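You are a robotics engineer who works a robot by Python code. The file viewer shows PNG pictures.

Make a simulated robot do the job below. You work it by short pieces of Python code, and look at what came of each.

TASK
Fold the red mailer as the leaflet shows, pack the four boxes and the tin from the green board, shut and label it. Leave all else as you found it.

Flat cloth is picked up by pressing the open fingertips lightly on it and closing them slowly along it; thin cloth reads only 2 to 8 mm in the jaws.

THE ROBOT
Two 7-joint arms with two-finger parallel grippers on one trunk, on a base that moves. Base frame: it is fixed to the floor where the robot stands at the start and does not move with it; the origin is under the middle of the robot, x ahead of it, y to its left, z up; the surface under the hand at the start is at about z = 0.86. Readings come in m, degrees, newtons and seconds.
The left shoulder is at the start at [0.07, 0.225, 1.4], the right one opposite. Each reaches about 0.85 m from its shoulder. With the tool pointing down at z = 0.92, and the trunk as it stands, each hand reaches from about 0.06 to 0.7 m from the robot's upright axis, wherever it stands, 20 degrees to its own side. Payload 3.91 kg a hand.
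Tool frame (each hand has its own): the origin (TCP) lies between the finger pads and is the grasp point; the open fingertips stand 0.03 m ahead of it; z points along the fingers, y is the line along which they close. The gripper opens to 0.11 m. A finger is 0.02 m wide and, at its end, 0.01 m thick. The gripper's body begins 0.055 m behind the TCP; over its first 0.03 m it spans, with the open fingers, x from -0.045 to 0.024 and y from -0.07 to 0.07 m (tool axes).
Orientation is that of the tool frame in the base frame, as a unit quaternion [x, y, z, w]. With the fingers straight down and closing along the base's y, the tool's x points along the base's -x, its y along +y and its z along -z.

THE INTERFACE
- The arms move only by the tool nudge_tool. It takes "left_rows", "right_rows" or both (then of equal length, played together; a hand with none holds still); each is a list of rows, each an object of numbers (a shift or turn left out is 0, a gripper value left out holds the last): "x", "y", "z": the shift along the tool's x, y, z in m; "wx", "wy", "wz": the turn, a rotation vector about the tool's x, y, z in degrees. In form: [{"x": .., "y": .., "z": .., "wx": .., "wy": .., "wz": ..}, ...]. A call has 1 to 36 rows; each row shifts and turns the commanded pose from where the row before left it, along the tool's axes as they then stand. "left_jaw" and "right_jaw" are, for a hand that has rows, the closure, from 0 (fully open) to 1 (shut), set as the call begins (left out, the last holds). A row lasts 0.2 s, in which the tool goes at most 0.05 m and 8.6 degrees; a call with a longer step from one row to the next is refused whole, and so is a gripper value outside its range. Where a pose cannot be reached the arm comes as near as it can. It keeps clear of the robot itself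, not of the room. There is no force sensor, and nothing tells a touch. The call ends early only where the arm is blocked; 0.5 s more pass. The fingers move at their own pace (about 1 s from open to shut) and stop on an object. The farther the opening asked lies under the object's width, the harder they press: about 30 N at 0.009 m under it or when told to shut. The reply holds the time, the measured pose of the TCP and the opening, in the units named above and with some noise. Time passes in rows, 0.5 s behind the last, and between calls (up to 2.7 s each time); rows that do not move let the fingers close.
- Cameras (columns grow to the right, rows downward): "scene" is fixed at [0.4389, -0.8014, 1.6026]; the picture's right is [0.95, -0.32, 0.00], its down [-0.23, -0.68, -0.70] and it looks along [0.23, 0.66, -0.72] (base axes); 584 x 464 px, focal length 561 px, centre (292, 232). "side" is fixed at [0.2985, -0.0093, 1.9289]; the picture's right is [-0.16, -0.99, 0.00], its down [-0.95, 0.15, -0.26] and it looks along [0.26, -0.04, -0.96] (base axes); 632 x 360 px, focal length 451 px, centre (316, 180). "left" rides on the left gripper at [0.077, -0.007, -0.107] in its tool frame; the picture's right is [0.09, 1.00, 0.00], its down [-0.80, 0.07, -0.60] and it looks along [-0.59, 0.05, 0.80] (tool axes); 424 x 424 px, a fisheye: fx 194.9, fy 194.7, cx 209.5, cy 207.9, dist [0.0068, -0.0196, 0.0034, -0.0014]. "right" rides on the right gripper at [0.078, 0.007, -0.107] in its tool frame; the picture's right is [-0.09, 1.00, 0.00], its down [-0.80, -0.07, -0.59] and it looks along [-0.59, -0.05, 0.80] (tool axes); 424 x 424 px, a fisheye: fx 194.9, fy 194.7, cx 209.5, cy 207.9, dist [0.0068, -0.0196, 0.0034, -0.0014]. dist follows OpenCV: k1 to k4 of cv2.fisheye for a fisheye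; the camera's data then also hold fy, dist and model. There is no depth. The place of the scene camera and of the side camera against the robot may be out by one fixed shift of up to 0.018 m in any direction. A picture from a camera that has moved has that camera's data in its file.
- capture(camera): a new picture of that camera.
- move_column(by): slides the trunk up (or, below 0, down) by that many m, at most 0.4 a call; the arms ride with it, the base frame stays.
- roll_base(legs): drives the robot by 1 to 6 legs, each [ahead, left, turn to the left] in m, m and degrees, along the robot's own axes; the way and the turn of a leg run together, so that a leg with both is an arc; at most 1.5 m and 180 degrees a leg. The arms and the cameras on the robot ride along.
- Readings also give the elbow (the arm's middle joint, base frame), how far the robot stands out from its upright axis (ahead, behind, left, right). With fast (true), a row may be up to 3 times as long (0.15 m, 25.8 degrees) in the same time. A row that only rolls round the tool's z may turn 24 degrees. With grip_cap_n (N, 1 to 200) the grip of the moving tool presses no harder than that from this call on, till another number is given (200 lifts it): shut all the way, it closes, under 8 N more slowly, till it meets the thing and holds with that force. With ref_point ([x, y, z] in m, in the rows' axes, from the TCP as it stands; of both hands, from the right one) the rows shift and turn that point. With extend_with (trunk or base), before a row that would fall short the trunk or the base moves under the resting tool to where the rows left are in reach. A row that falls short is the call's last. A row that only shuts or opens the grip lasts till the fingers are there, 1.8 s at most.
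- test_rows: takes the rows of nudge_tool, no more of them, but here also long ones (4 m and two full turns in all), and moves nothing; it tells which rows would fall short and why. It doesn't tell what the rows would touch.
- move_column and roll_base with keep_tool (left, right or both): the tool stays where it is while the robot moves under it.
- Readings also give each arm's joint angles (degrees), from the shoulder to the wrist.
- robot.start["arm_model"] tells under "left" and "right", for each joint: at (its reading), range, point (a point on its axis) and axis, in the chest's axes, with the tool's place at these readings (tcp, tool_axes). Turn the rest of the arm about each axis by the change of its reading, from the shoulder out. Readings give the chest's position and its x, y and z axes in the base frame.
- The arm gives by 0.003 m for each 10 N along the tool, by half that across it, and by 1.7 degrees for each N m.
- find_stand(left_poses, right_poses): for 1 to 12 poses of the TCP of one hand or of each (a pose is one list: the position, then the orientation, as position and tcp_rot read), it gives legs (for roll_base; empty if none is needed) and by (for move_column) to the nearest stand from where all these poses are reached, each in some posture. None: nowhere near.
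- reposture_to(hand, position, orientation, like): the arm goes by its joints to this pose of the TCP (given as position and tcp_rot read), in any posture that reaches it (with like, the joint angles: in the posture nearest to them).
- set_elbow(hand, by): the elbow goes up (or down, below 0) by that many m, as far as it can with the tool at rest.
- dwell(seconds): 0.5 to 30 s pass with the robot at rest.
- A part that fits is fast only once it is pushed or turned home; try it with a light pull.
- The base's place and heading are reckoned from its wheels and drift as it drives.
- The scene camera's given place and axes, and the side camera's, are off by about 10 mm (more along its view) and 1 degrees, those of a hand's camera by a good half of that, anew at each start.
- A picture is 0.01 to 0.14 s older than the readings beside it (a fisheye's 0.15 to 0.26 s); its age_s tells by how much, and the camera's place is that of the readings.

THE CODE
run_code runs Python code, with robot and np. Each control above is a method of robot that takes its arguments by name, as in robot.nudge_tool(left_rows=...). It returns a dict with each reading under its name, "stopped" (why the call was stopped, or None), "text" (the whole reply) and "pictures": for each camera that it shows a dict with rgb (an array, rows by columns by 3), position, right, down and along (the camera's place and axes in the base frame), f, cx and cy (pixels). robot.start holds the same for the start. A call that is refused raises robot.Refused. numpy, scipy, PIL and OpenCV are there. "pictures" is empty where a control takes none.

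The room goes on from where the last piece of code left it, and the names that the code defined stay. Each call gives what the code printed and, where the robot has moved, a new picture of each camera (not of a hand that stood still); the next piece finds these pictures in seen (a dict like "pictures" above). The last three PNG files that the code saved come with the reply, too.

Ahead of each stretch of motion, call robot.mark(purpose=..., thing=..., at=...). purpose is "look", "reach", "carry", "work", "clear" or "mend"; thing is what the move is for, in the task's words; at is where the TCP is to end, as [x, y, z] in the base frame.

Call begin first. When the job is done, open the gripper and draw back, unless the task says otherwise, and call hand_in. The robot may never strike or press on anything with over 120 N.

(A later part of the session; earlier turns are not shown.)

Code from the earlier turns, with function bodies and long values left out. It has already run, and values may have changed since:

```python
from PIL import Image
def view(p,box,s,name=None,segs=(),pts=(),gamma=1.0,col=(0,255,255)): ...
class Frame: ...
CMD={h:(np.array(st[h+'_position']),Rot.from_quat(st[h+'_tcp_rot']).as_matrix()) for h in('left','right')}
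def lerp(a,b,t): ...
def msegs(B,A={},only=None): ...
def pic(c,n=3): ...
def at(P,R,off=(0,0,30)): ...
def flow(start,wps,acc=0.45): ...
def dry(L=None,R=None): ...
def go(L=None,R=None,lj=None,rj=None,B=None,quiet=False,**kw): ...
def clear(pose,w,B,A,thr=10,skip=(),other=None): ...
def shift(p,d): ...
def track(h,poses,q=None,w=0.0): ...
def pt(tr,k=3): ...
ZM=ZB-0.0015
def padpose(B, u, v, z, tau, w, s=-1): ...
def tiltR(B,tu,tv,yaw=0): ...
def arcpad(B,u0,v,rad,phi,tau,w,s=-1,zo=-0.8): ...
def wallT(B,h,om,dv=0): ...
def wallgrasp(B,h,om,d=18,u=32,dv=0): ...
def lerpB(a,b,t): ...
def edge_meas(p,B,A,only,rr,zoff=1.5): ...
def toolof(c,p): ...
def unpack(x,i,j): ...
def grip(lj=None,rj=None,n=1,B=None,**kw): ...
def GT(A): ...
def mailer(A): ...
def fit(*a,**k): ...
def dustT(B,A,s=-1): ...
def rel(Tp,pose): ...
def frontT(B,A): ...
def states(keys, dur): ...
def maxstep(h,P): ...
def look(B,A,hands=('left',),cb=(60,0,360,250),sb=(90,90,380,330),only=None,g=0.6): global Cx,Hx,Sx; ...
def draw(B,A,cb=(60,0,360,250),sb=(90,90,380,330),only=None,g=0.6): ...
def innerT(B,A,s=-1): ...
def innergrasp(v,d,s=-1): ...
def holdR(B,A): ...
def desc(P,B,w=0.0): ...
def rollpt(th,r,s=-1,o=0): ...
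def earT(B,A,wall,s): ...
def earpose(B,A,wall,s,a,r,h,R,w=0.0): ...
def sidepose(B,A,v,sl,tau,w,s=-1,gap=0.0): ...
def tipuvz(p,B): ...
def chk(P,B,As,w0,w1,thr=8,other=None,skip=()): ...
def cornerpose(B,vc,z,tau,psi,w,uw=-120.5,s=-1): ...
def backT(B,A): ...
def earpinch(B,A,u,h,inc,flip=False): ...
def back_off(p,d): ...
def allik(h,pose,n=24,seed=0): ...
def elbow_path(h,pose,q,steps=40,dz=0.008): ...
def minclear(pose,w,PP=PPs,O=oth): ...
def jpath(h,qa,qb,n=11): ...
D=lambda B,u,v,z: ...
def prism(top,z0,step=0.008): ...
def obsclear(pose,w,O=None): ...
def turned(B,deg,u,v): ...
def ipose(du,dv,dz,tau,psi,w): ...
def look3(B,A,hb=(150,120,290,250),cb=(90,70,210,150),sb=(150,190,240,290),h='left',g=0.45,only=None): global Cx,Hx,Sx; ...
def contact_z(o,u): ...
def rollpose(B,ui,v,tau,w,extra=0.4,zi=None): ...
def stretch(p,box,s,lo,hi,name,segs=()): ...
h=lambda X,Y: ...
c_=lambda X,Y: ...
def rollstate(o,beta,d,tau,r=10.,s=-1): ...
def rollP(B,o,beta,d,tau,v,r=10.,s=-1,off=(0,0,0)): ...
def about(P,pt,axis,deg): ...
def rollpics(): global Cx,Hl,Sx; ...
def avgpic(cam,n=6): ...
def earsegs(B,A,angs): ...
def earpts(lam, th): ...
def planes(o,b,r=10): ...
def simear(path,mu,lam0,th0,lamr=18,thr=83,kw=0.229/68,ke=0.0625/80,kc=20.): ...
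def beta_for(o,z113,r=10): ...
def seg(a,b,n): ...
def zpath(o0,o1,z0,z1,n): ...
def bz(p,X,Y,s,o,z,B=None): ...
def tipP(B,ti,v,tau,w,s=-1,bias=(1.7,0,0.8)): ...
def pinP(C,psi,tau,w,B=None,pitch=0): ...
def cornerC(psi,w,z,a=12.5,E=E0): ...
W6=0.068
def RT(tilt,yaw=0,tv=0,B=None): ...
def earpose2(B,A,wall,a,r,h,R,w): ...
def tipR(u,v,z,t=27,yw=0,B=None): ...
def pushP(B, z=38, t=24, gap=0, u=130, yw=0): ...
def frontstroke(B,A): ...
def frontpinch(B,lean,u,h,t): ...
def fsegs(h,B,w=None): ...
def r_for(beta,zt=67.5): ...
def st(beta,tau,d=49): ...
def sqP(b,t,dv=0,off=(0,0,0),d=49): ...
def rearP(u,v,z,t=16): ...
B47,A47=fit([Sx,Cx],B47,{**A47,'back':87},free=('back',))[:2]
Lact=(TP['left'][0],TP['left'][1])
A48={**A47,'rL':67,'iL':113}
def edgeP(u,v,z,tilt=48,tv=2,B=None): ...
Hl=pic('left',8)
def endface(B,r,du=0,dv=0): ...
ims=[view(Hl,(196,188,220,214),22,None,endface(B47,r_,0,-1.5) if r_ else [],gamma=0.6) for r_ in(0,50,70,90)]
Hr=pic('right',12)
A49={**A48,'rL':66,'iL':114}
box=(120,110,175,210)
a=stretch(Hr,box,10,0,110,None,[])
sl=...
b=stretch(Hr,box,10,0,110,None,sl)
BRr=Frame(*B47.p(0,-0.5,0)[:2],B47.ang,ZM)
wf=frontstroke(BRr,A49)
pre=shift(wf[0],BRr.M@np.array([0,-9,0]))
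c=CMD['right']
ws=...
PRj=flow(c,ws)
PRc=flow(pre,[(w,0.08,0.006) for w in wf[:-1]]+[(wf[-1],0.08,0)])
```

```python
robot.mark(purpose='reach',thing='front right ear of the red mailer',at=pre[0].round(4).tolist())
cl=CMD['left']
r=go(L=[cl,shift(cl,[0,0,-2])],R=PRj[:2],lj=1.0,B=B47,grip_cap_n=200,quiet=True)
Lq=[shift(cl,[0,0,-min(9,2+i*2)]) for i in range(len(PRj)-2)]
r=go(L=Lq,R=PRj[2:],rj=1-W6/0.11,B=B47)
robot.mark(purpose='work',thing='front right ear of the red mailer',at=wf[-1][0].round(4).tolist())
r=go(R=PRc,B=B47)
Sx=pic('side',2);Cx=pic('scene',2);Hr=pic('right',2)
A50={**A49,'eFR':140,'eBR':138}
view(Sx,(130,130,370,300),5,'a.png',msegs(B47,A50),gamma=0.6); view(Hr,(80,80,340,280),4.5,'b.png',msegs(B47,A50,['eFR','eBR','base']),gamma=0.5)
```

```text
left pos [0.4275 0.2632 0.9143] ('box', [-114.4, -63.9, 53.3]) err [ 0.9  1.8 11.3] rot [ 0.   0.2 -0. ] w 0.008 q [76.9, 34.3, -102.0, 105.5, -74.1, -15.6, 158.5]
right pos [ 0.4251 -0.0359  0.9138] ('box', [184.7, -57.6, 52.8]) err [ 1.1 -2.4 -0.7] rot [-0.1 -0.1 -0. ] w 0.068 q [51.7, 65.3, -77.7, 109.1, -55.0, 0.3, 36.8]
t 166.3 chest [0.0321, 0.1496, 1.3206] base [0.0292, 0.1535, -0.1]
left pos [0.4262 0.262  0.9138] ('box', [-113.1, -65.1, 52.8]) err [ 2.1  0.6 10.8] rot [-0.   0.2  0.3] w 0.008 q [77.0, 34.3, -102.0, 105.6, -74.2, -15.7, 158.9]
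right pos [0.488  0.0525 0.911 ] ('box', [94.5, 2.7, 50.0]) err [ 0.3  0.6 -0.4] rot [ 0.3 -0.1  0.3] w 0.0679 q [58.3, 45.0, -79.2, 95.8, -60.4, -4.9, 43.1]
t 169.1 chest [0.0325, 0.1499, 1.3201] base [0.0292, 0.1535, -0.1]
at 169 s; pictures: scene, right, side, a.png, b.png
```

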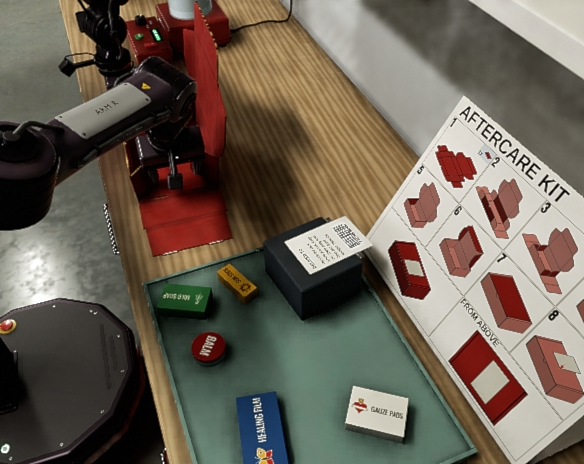

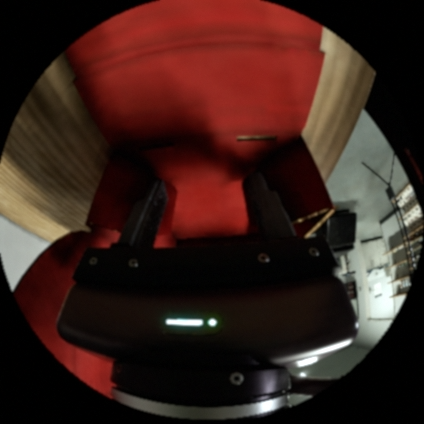

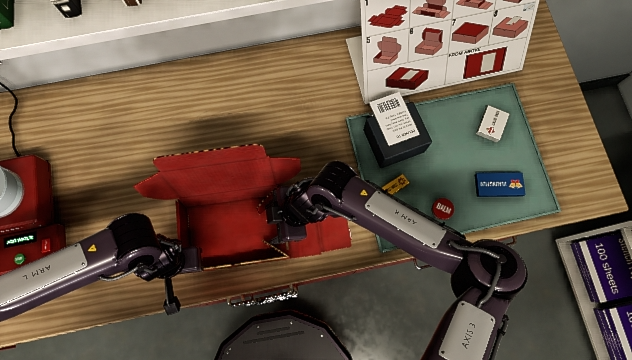

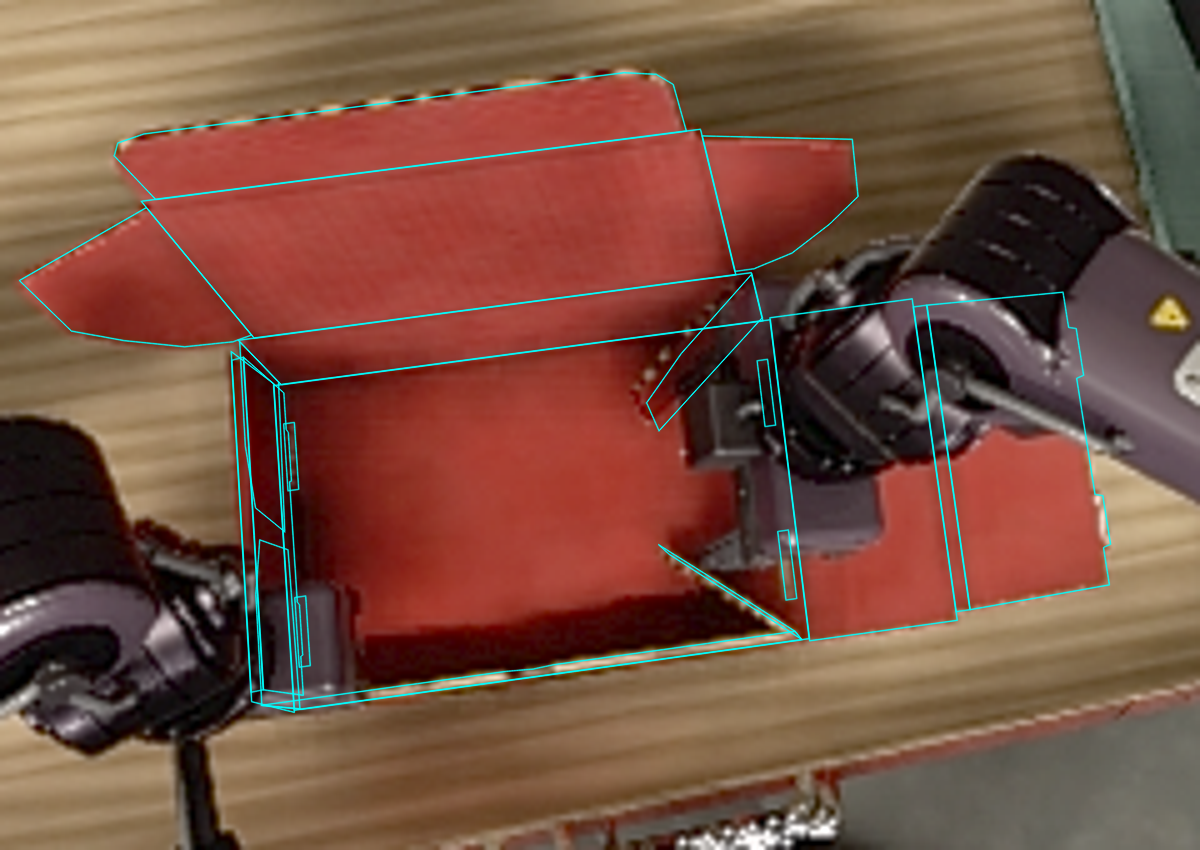

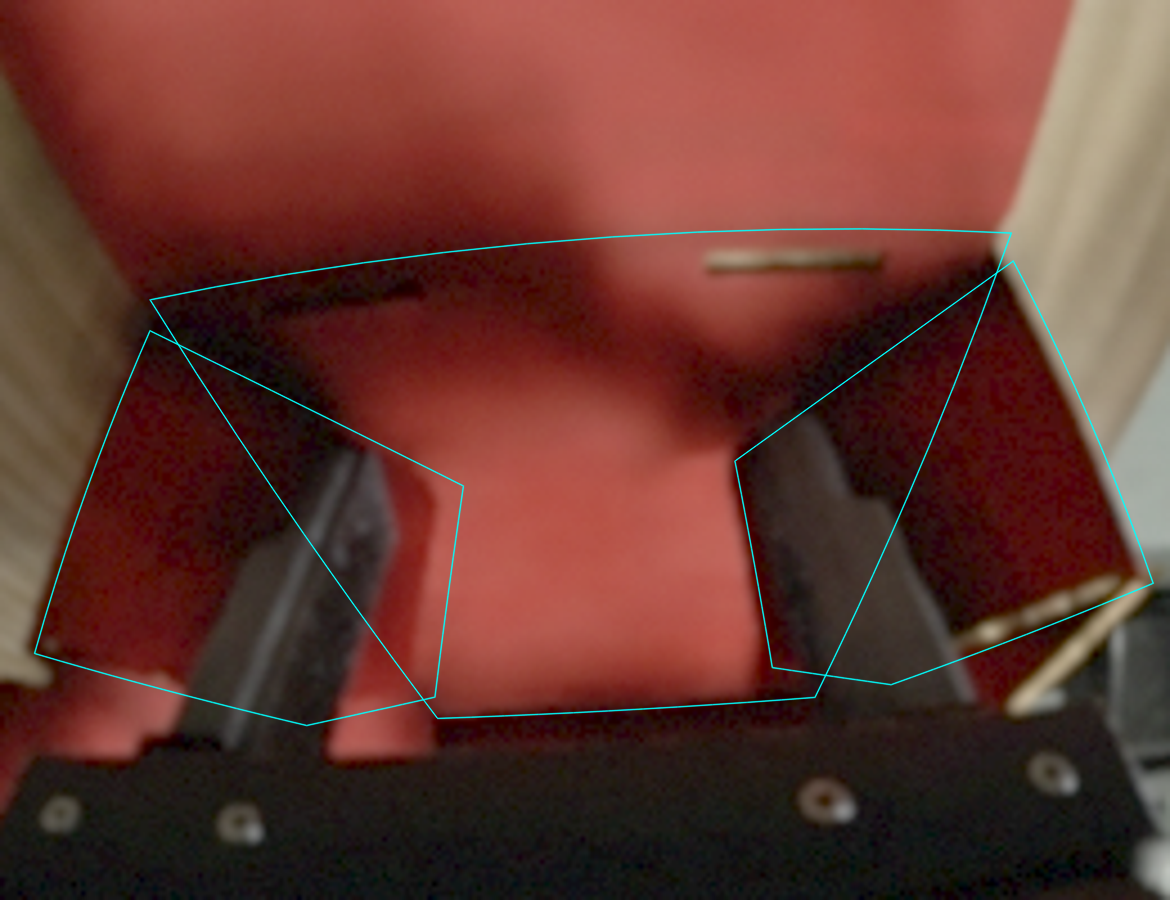

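```python
def tipR2(u,v,z,t): return at(BRr.p(u,v,z),RT(t,0,B=BRr))
hov=tipR2(124,1.5,72,13)
PRd=flow(CMD['right'],[(tipR2(114,0,32,24),0.13,0.012),(tipR2(140,0,58,18),0.13,0.012),(tipR2(137,1,78,14),0.1,0.008),(hov,0.06)])
print(dry(R=PRd+[tipR2(124,-1,64,13)]))
robot.mark(purpose='reach',thing='right ears of the red mailer',at=hov[0].round(4).tolist())
r=go(R=PRd,B=B47)
Sx=pic('side',2);Cx=pic('scene',3);Hr=pic('right',3)
A50={**A49,'eFR':76,'eBR':78}
view(Hr,(110,120,310,240),6,'a.png',msegs(B47,A50,['eFR','eBR','base']),gamma=0.5); view(Cx,(125,130,235,215),10,'b.png',msegs(B47,A50,['eFR','eBR']),gamma=0.45)
```

```text
every row is in reach
left pos [0.4262 0.262  0.9138] ('box', [-113.1, -65.1, 52.8]) err [ 2.1  0.6 10.8] rot [-0.   0.2  0.2] w 0.008 q [76.8, 34.2, -102.1, 105.4, -74.0, -15.8, 158.7]
right pos [0.4861 0.0159 0.9609] ('box', [131.2, 1.9, 99.9]) err [ 0.4  0.9 -1.4] rot [-0.   0.1 -0.1] w 0.068 q [70.6, 45.1, -83.8, 101.1, -74.0, -7.4, 54.2]
t 170.7 chest [0.0344, 0.1513, 1.3214] base [0.0292, 0.1534, -0.1]
at 171 s; pictures: scene, right, side, a.png, b.png
```

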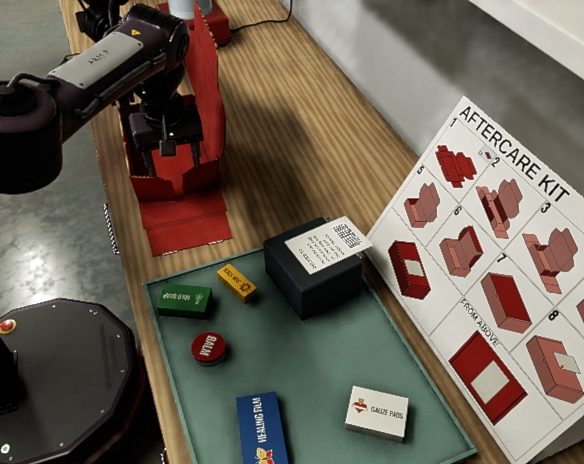

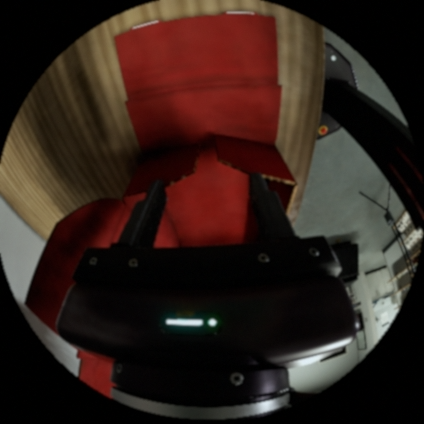

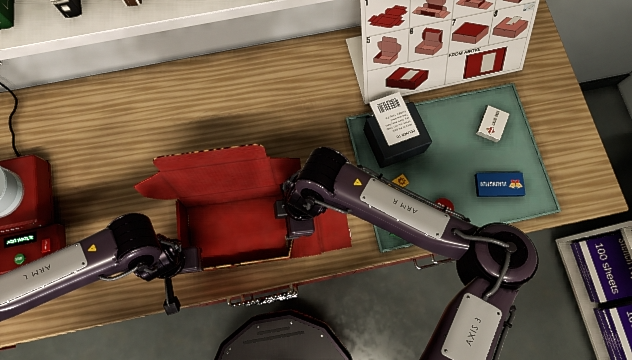

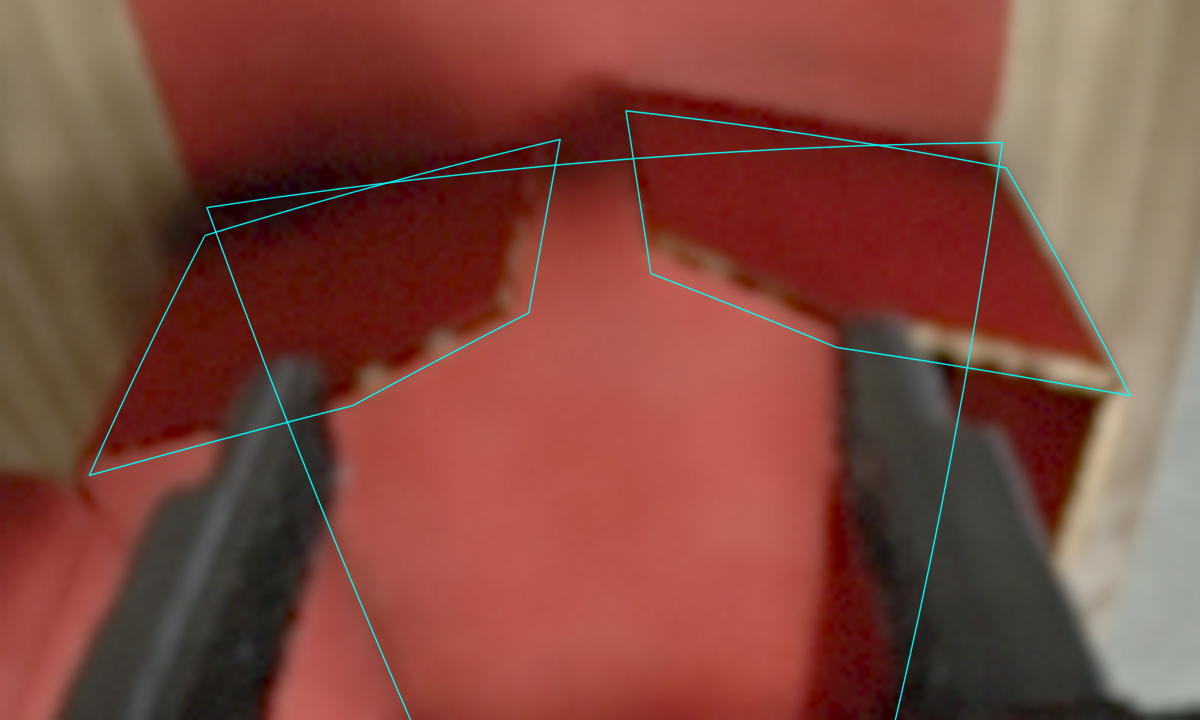

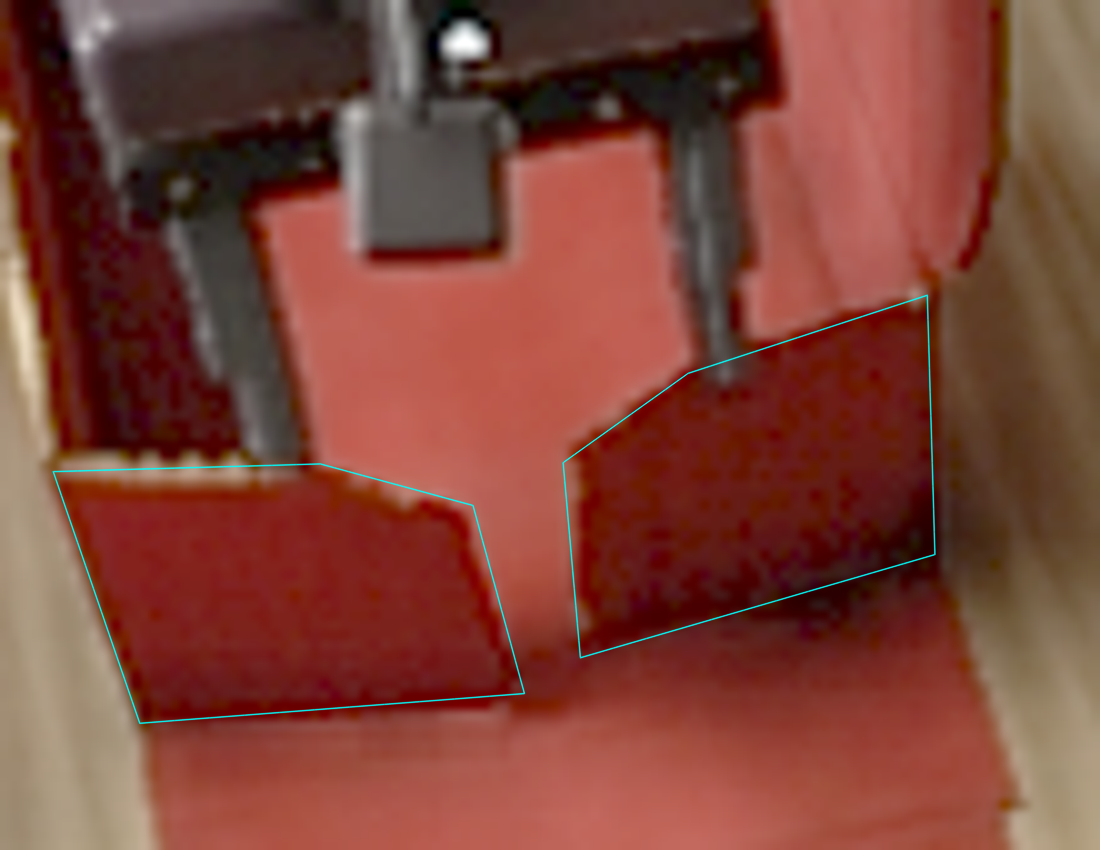

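```python
cl=CMD['left']; print(B47.inv(cl[0]))
Lflat=shift(cl,[0,0,10.3])           # no push
Lopen=shift(Lflat,B47.M@np.array([5.5,0,1.5]))
Rr=[tipR2(124,1.5,68),] if False else [tipR2(124,1.5,68,13),tipR2(124,0.5,66,13),tipR2(124,-1,65.3,13),tipR2(124,-1,65.3,13)]
Lq=[lerp(cl,Lflat,0.9),lerp(Lflat,Lopen,0.7),Lopen,Lopen]
robot.mark(purpose='work',thing='front and back wall of the red mailer',at=Rr[-1][0].round(4).tolist())
r=go(L=Lq,R=Rr,lj=1-0.020/0.11,B=B47)
Sx=pic('side',2);Cx=pic('scene',3);Hl=pic('left',3)
B48,A48b=fit([Sx,Cx],B47,{**A50,'back':88},free=('back',))[:2]
view(Hl,(165,150,265,235),11,'a.png',[],gamma=0.5); view(Sx,(130,130,370,300),5,'b.png',msegs(B48,A48b),gamma=0.6)
```

```text
[-115.22862823  -65.68313884   41.98083538]
left pos [0.4254 0.2588 0.914 ] ('box', [-109.9, -65.7, 53.0]) err [-0.2 -0.1 -0.8] rot [-0.1  0.1  0.2] w 0.0183 q [76.8, 33.7, -101.8, 105.9, -74.5, -15.9, 159.7]
right pos [0.486  0.0163 0.9573] ('box', [130.8, 1.7, 96.3]) err [0.  3.2 1.8] rot [ 0.1  0.3 -0.1] w 0.0678 q [70.0, 45.5, -83.9, 101.7, -73.4, -8.0, 54.1]
t 171.7 chest [0.0373, 0.151, 1.321] base [0.0293, 0.1534, -0.1]
fit [486.5  148.37  -1.42] {'back': np.float64(85.2)} n [248, 225] med 0.85
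at 172 s; pictures: scene, right, left, side, a.png, b.png
```

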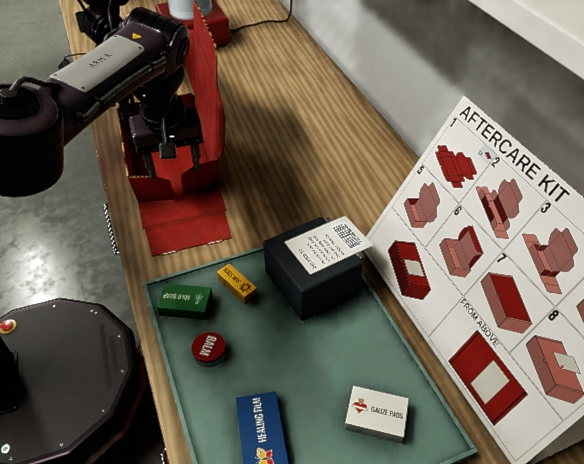

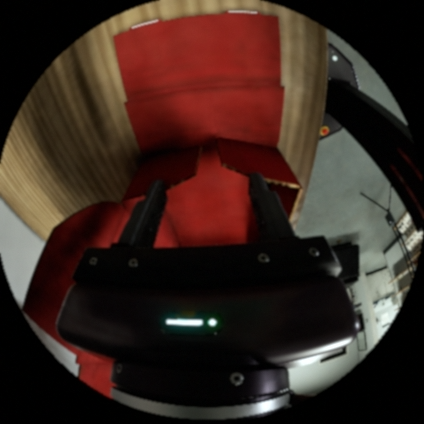

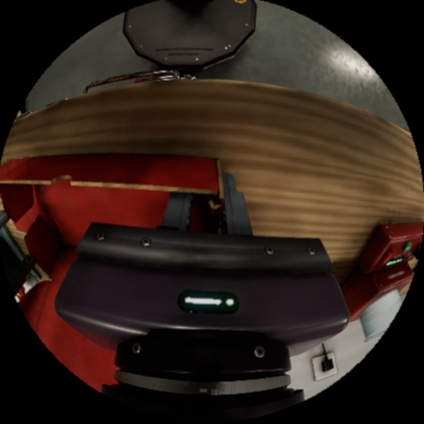

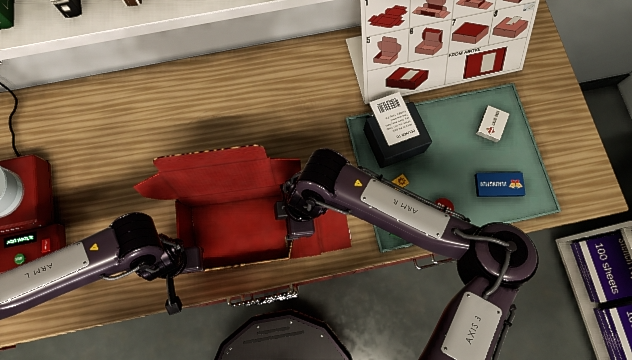

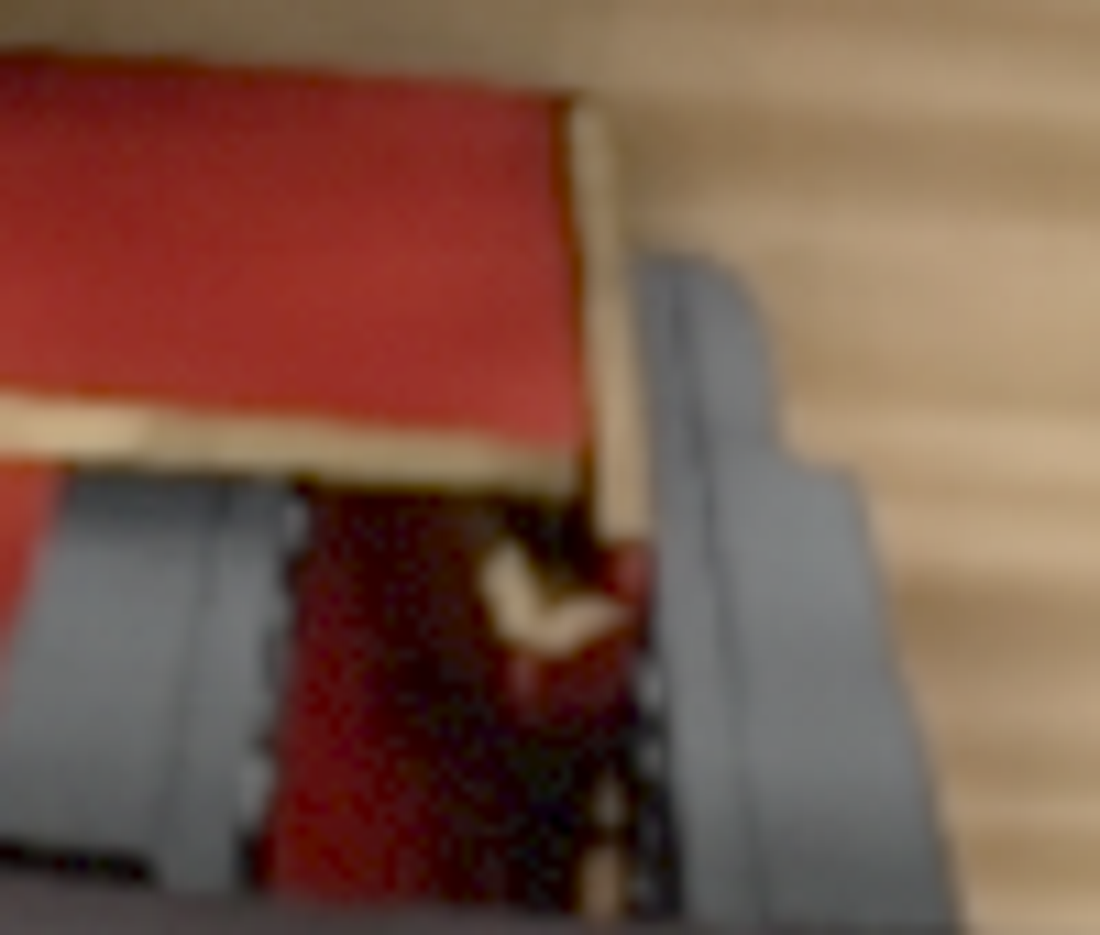

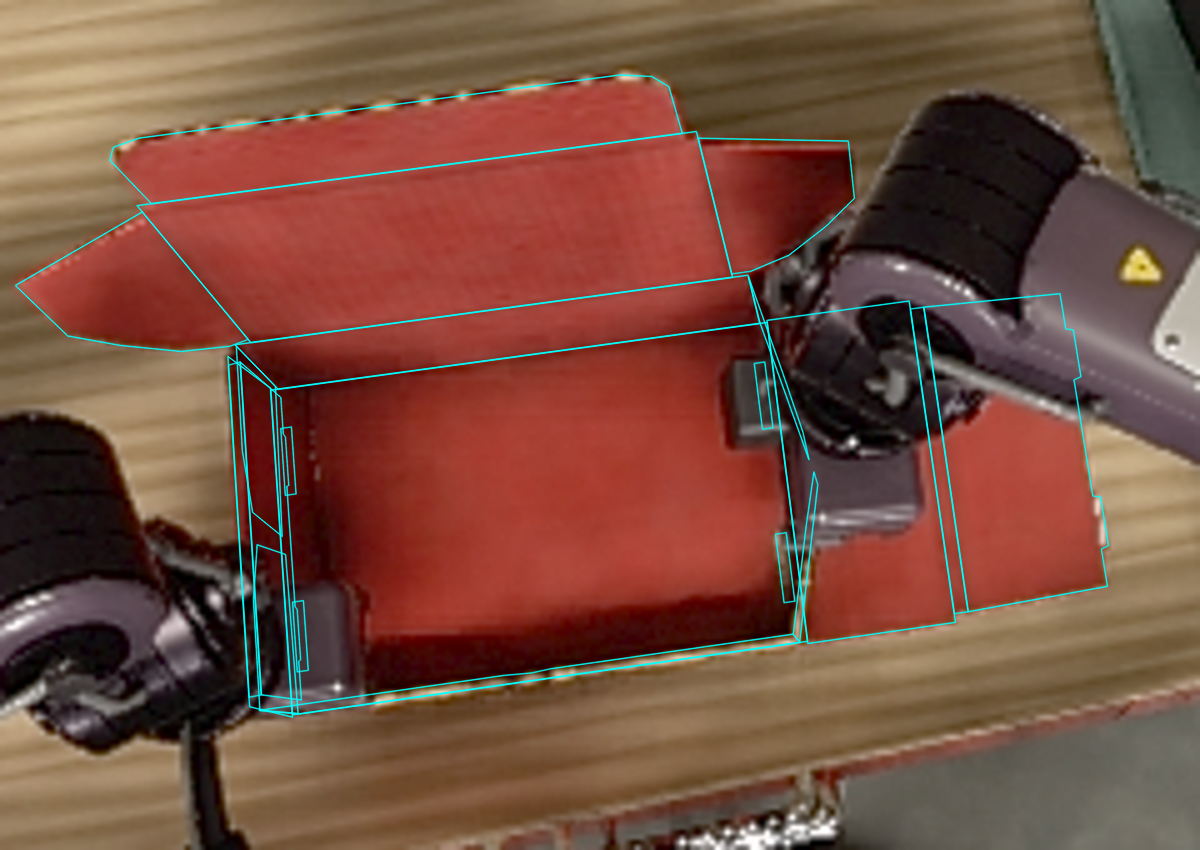

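```python
Lopen2=shift(Lopen,B47.M@np.array([2.0,0,0.5]))
robot.mark(purpose='work',thing='front and back wall of the red mailer',at=Lopen2[0].round(4).tolist())
r=go(L=[Lopen2,Lopen2],lj=1-0.028/0.11,B=B47)
Sx=pic('side',2);Cx=pic('scene',3);Hl=pic('left',3);Hr=pic('right',3)
B48,A48b=fit([Sx,Cx],B48,{**A50,'back':88},free=('back','lid'))[:2]
view(Hl,(165,150,265,235),11,'a.png',[],gamma=0.5); view(Sx,(150,170,270,290),8,'b.png',[],gamma=0.5); view(Hr,(110,120,310,240),6,'c.png',msegs(B48,A48b,['eFR','eBR','base']),gamma=0.5)
```

```text
left pos [0.4243 0.2557 0.9155] ('box', [-106.7, -66.8, 54.5]) err [ 1.  -1.1  0.2] rot [-0.   0.1  0.2] w 0.0285 q [76.7, 33.4, -101.6, 105.9, -74.6, -15.9, 160.0]
right pos [0.4856 0.0161 0.9573] ('box', [130.9, 1.4, 96.3]) err [0.2 2.9 1.7] rot [-0.   0.4 -0.1] w 0.0678 q [70.0, 45.4, -83.8, 101.7, -73.4, -7.9, 54.1]
t 173.2 chest [0.0345, 0.1511, 1.3208] base [0.0292, 0.1534, -0.1]
fit [485.94 148.55  -1.33] {'back': np.float64(84.1), 'lid': np.float64(-1.0)} n [243, 232] med 0.82
at 173 s; pictures: scene, left, side, a.png, b.png, c.png
```

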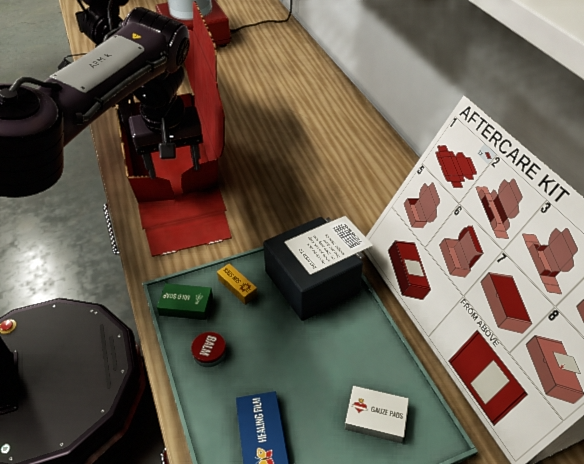

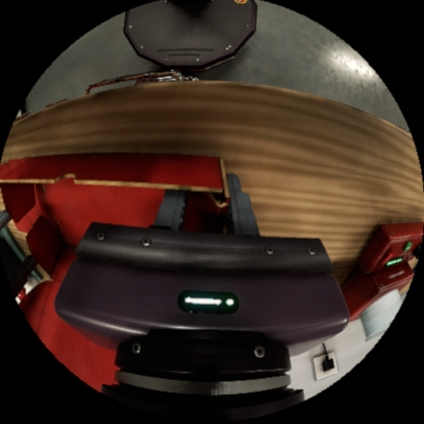

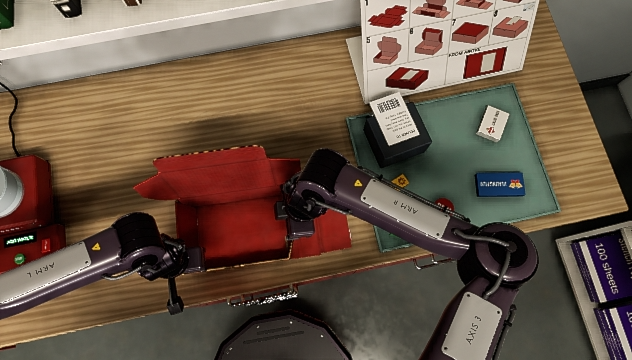

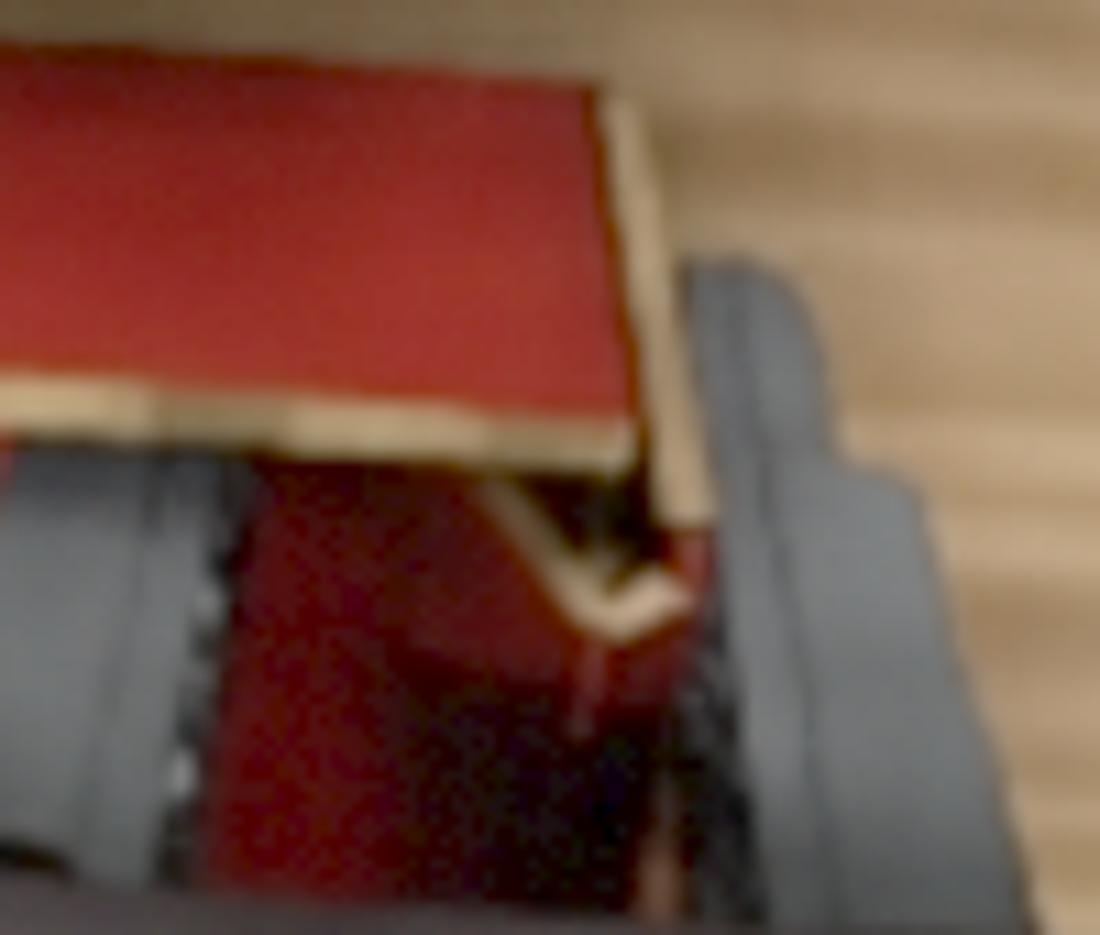

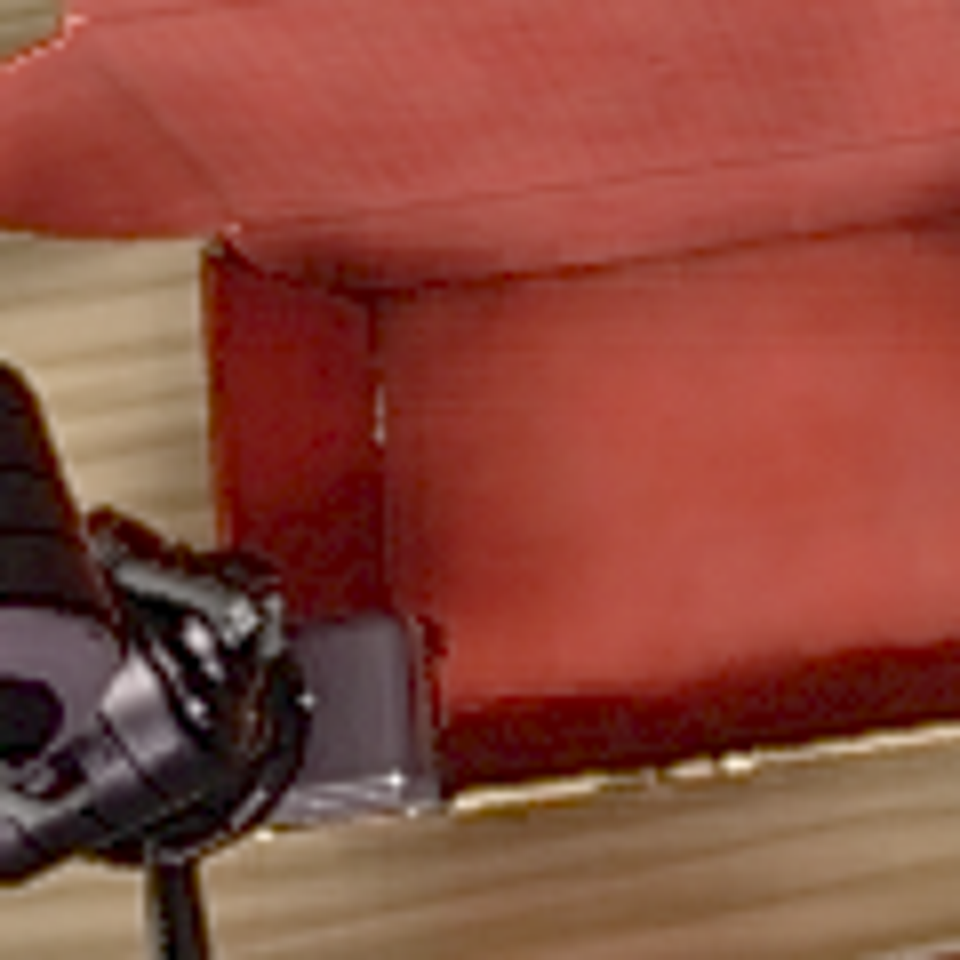

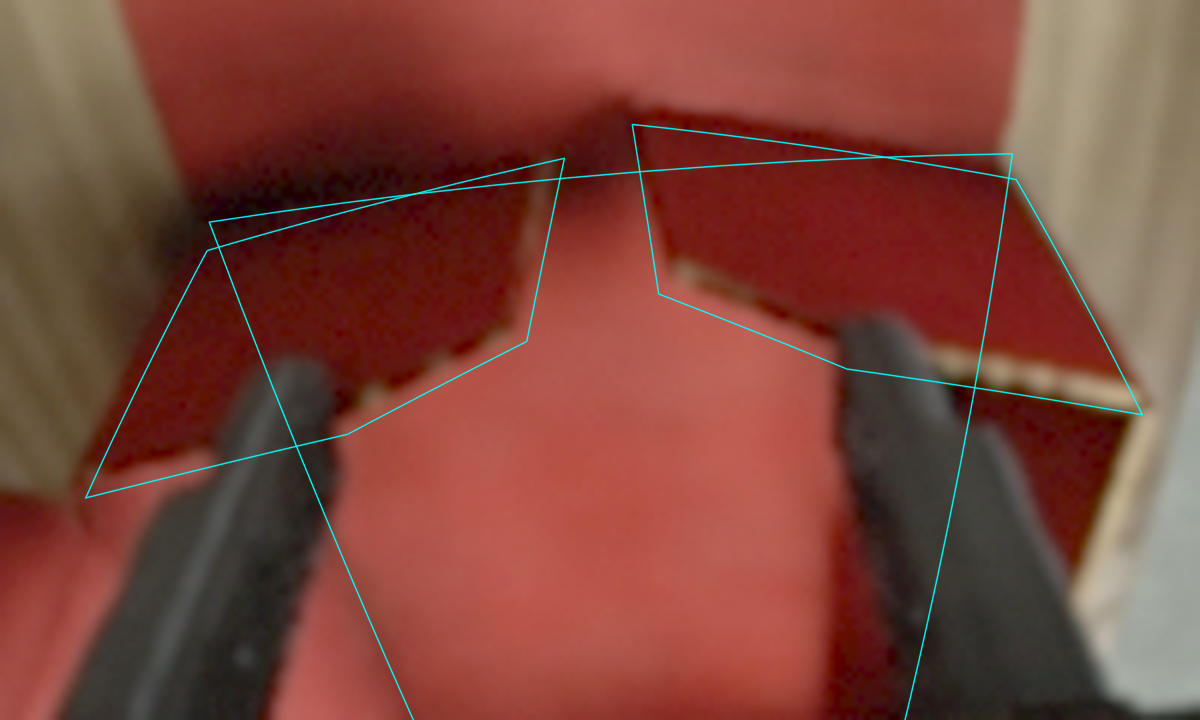

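```python
P=tipR2(124,0,62.8,13)
robot.mark(purpose='work',thing='front and back wall of the red mailer',at=P[0].round(4).tolist())
r=go(R=[P,P],rj=1-0.060/0.11,B=B47)
Sx=pic('side',2);Cx=pic('scene',3);Hl=pic('left',3);Hr=pic('right',3)
B48,A48b=fit([Sx,Cx],B48,{**A50,'back':88,'lid':-2},free=('back',))[:2]
view(Hl,(165,150,265,235),11,'a.png',[],gamma=0.5); view(Sx,(150,170,270,290),8,'b.png',[],gamma=0.5); view(Hr,(110,120,310,240),6,'c.png',msegs(B48,A48b,['eFR','eBR','base']),gamma=0.5)
```

```text
left pos [0.4252 0.2559 0.9157] ('box', [-107.0, -65.9, 54.7]) err [ 0.7 -0.2  0.4] rot [-0.1  0.1  0.1] w 0.0285 q [76.7, 33.4, -101.7, 105.9, -74.6, -15.9, 160.0]
right pos [0.4847 0.0147 0.9559] ('box', [132.4, 0.5, 94.9]) err [1.6 1.  2.8] rot [ 0.1  0.1 -0.1] w 0.0589 q [69.9, 45.3, -84.0, 101.3, -73.3, -8.1, 53.8]
t 173.8 chest [0.0362, 0.1509, 1.3213] base [0.0292, 0.1534, -0.1]
fit [485.9  149.57  -1.34] {'back': np.float64(87.7)} n [241, 220] med 0.99
at 174 s; pictures: scene, right, side, a.png, b.png, c.png
```

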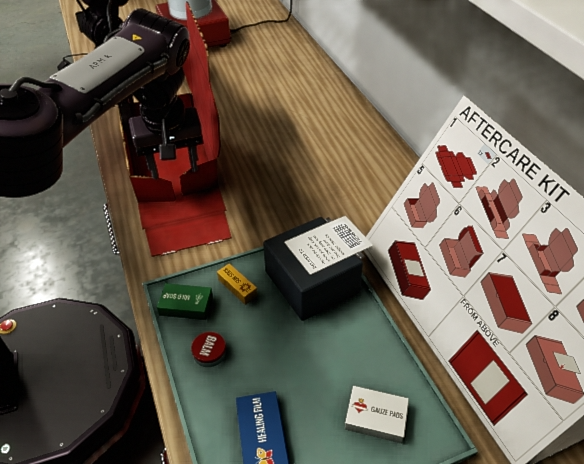

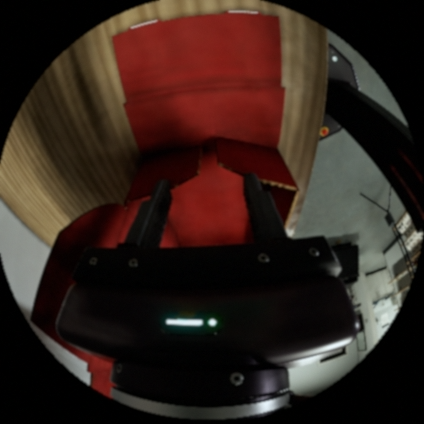

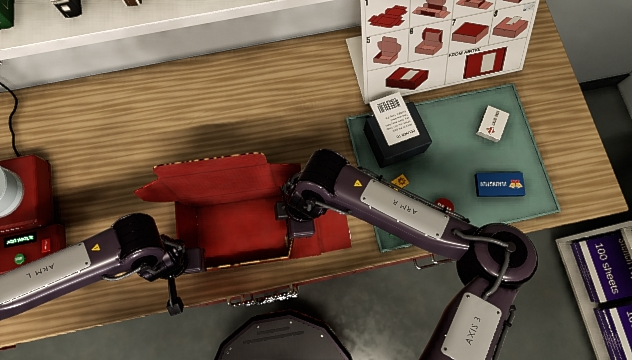

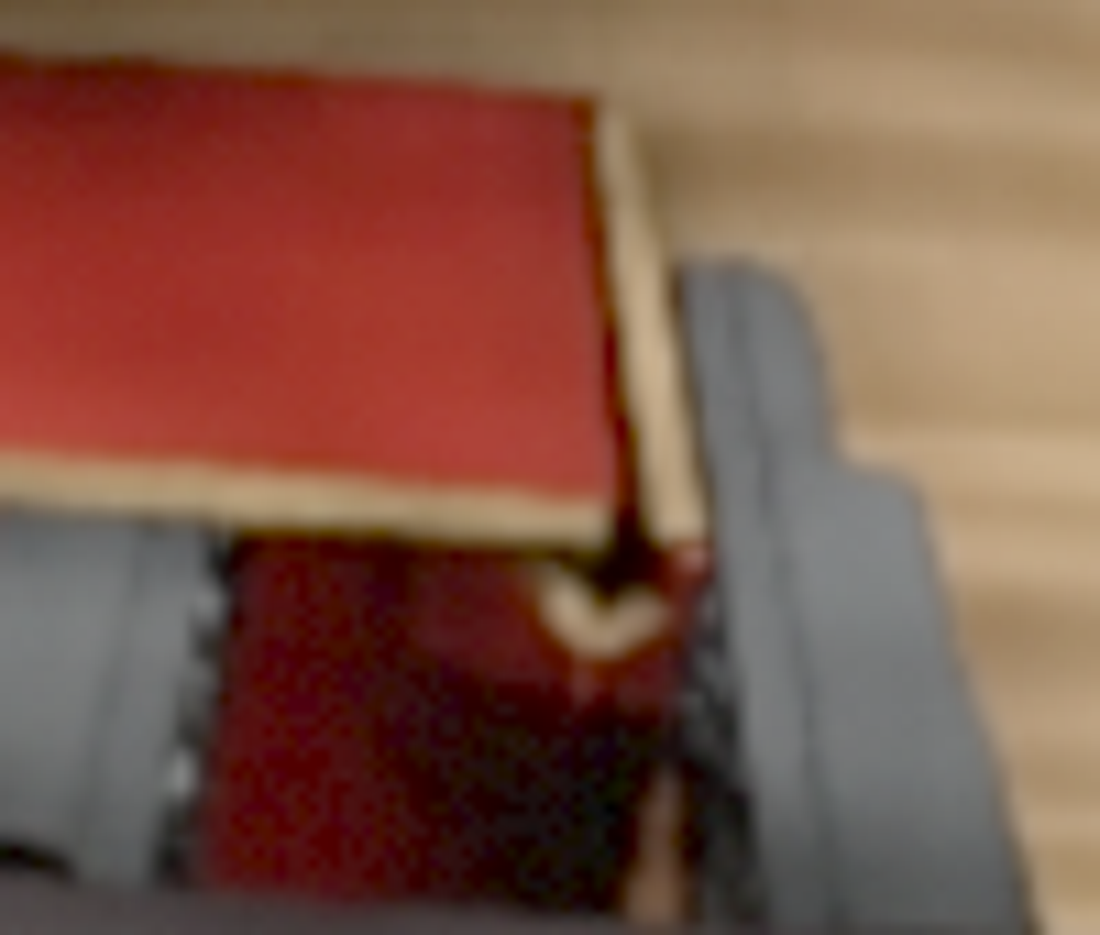

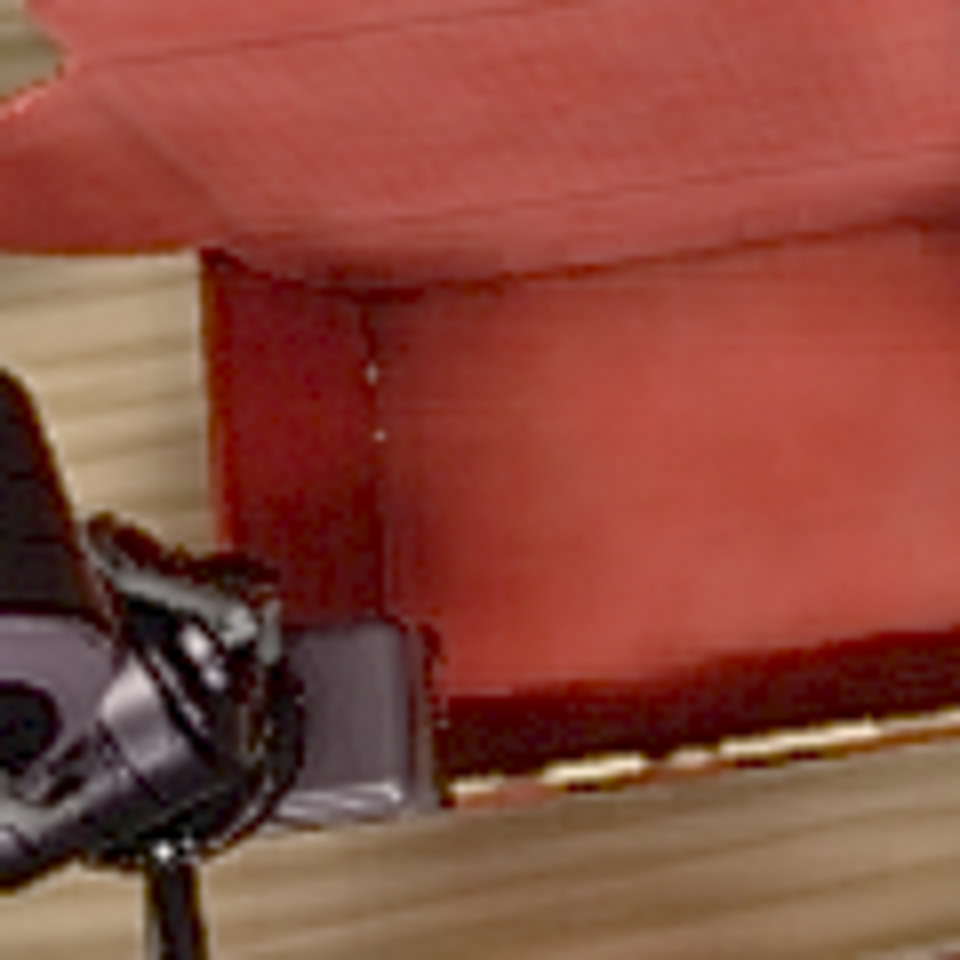

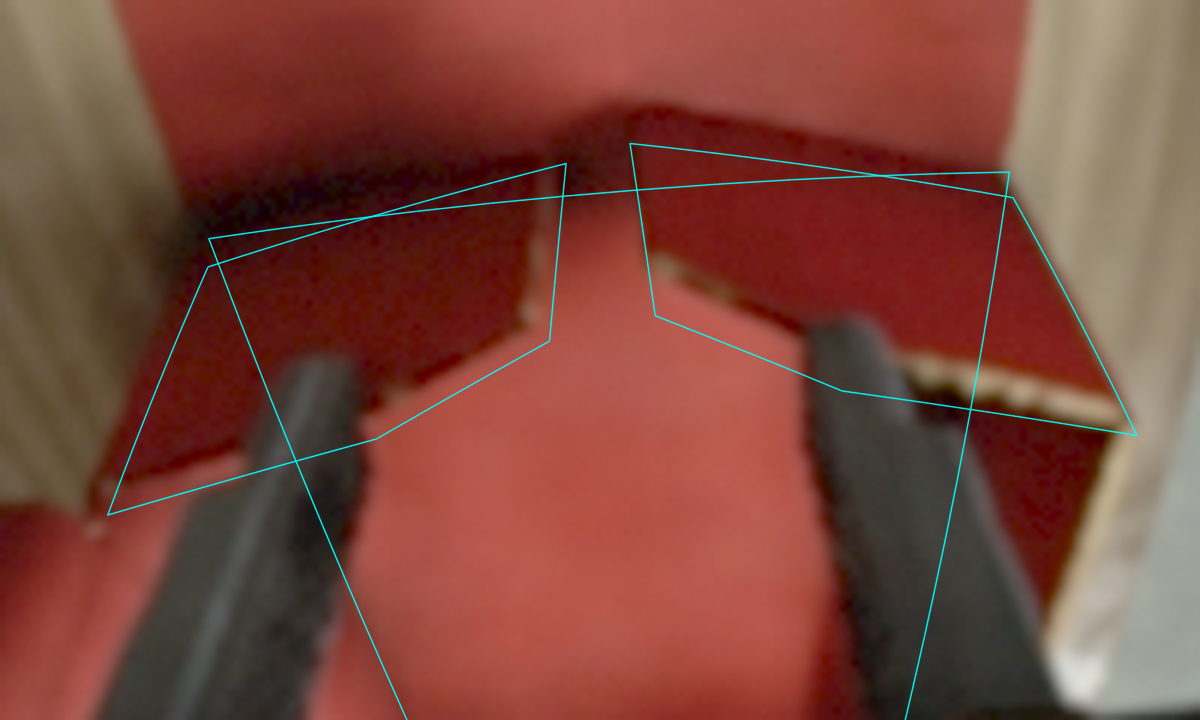

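```python
Lsh=shift(Lflat,B47.M@np.array([0,0,-4]))
Lq=[lerp(Lopen2,Lsh,t) for t in(0.6,1.0)]+[shift(Lsh,[0,0,-4])]
robot.mark(purpose='work',thing="the mailer's left inner wall",at=Lq[-1][0].round(4).tolist())
r=go(L=Lq,lj=1.0,B=B47)
Hl=pic('left',6);Sx=pic('side',2)
view(Hl,(170,150,260,230),12,'a.png',[],gamma=0.5); view(Sx,(150,170,270,290),8,'b.png',[],gamma=0.5)
```

```text
left pos [0.4256 0.2653 0.9103] ('box', [-116.4, -65.8, 49.3]) err [-1.1 -0.1  5. ] rot [-0.1  0.1  0.1] w 0.0091 q [76.1, 34.6, -102.0, 105.3, -73.7, -16.2, 158.0]
right pos [0.4848 0.0148 0.9558] ('box', [132.3, 0.6, 94.8]) err [1.5 1.1 2.7] rot [ 0.1  0.  -0.1] w 0.0591 q [69.9, 45.2, -84.1, 101.1, -73.2, -8.1, 53.7]
t 174.6 chest [0.0341, 0.1515, 1.3217] base [0.0292, 0.1535, -0.1]
at 175 s; pictures: scene, left, side, a.png, b.png
```

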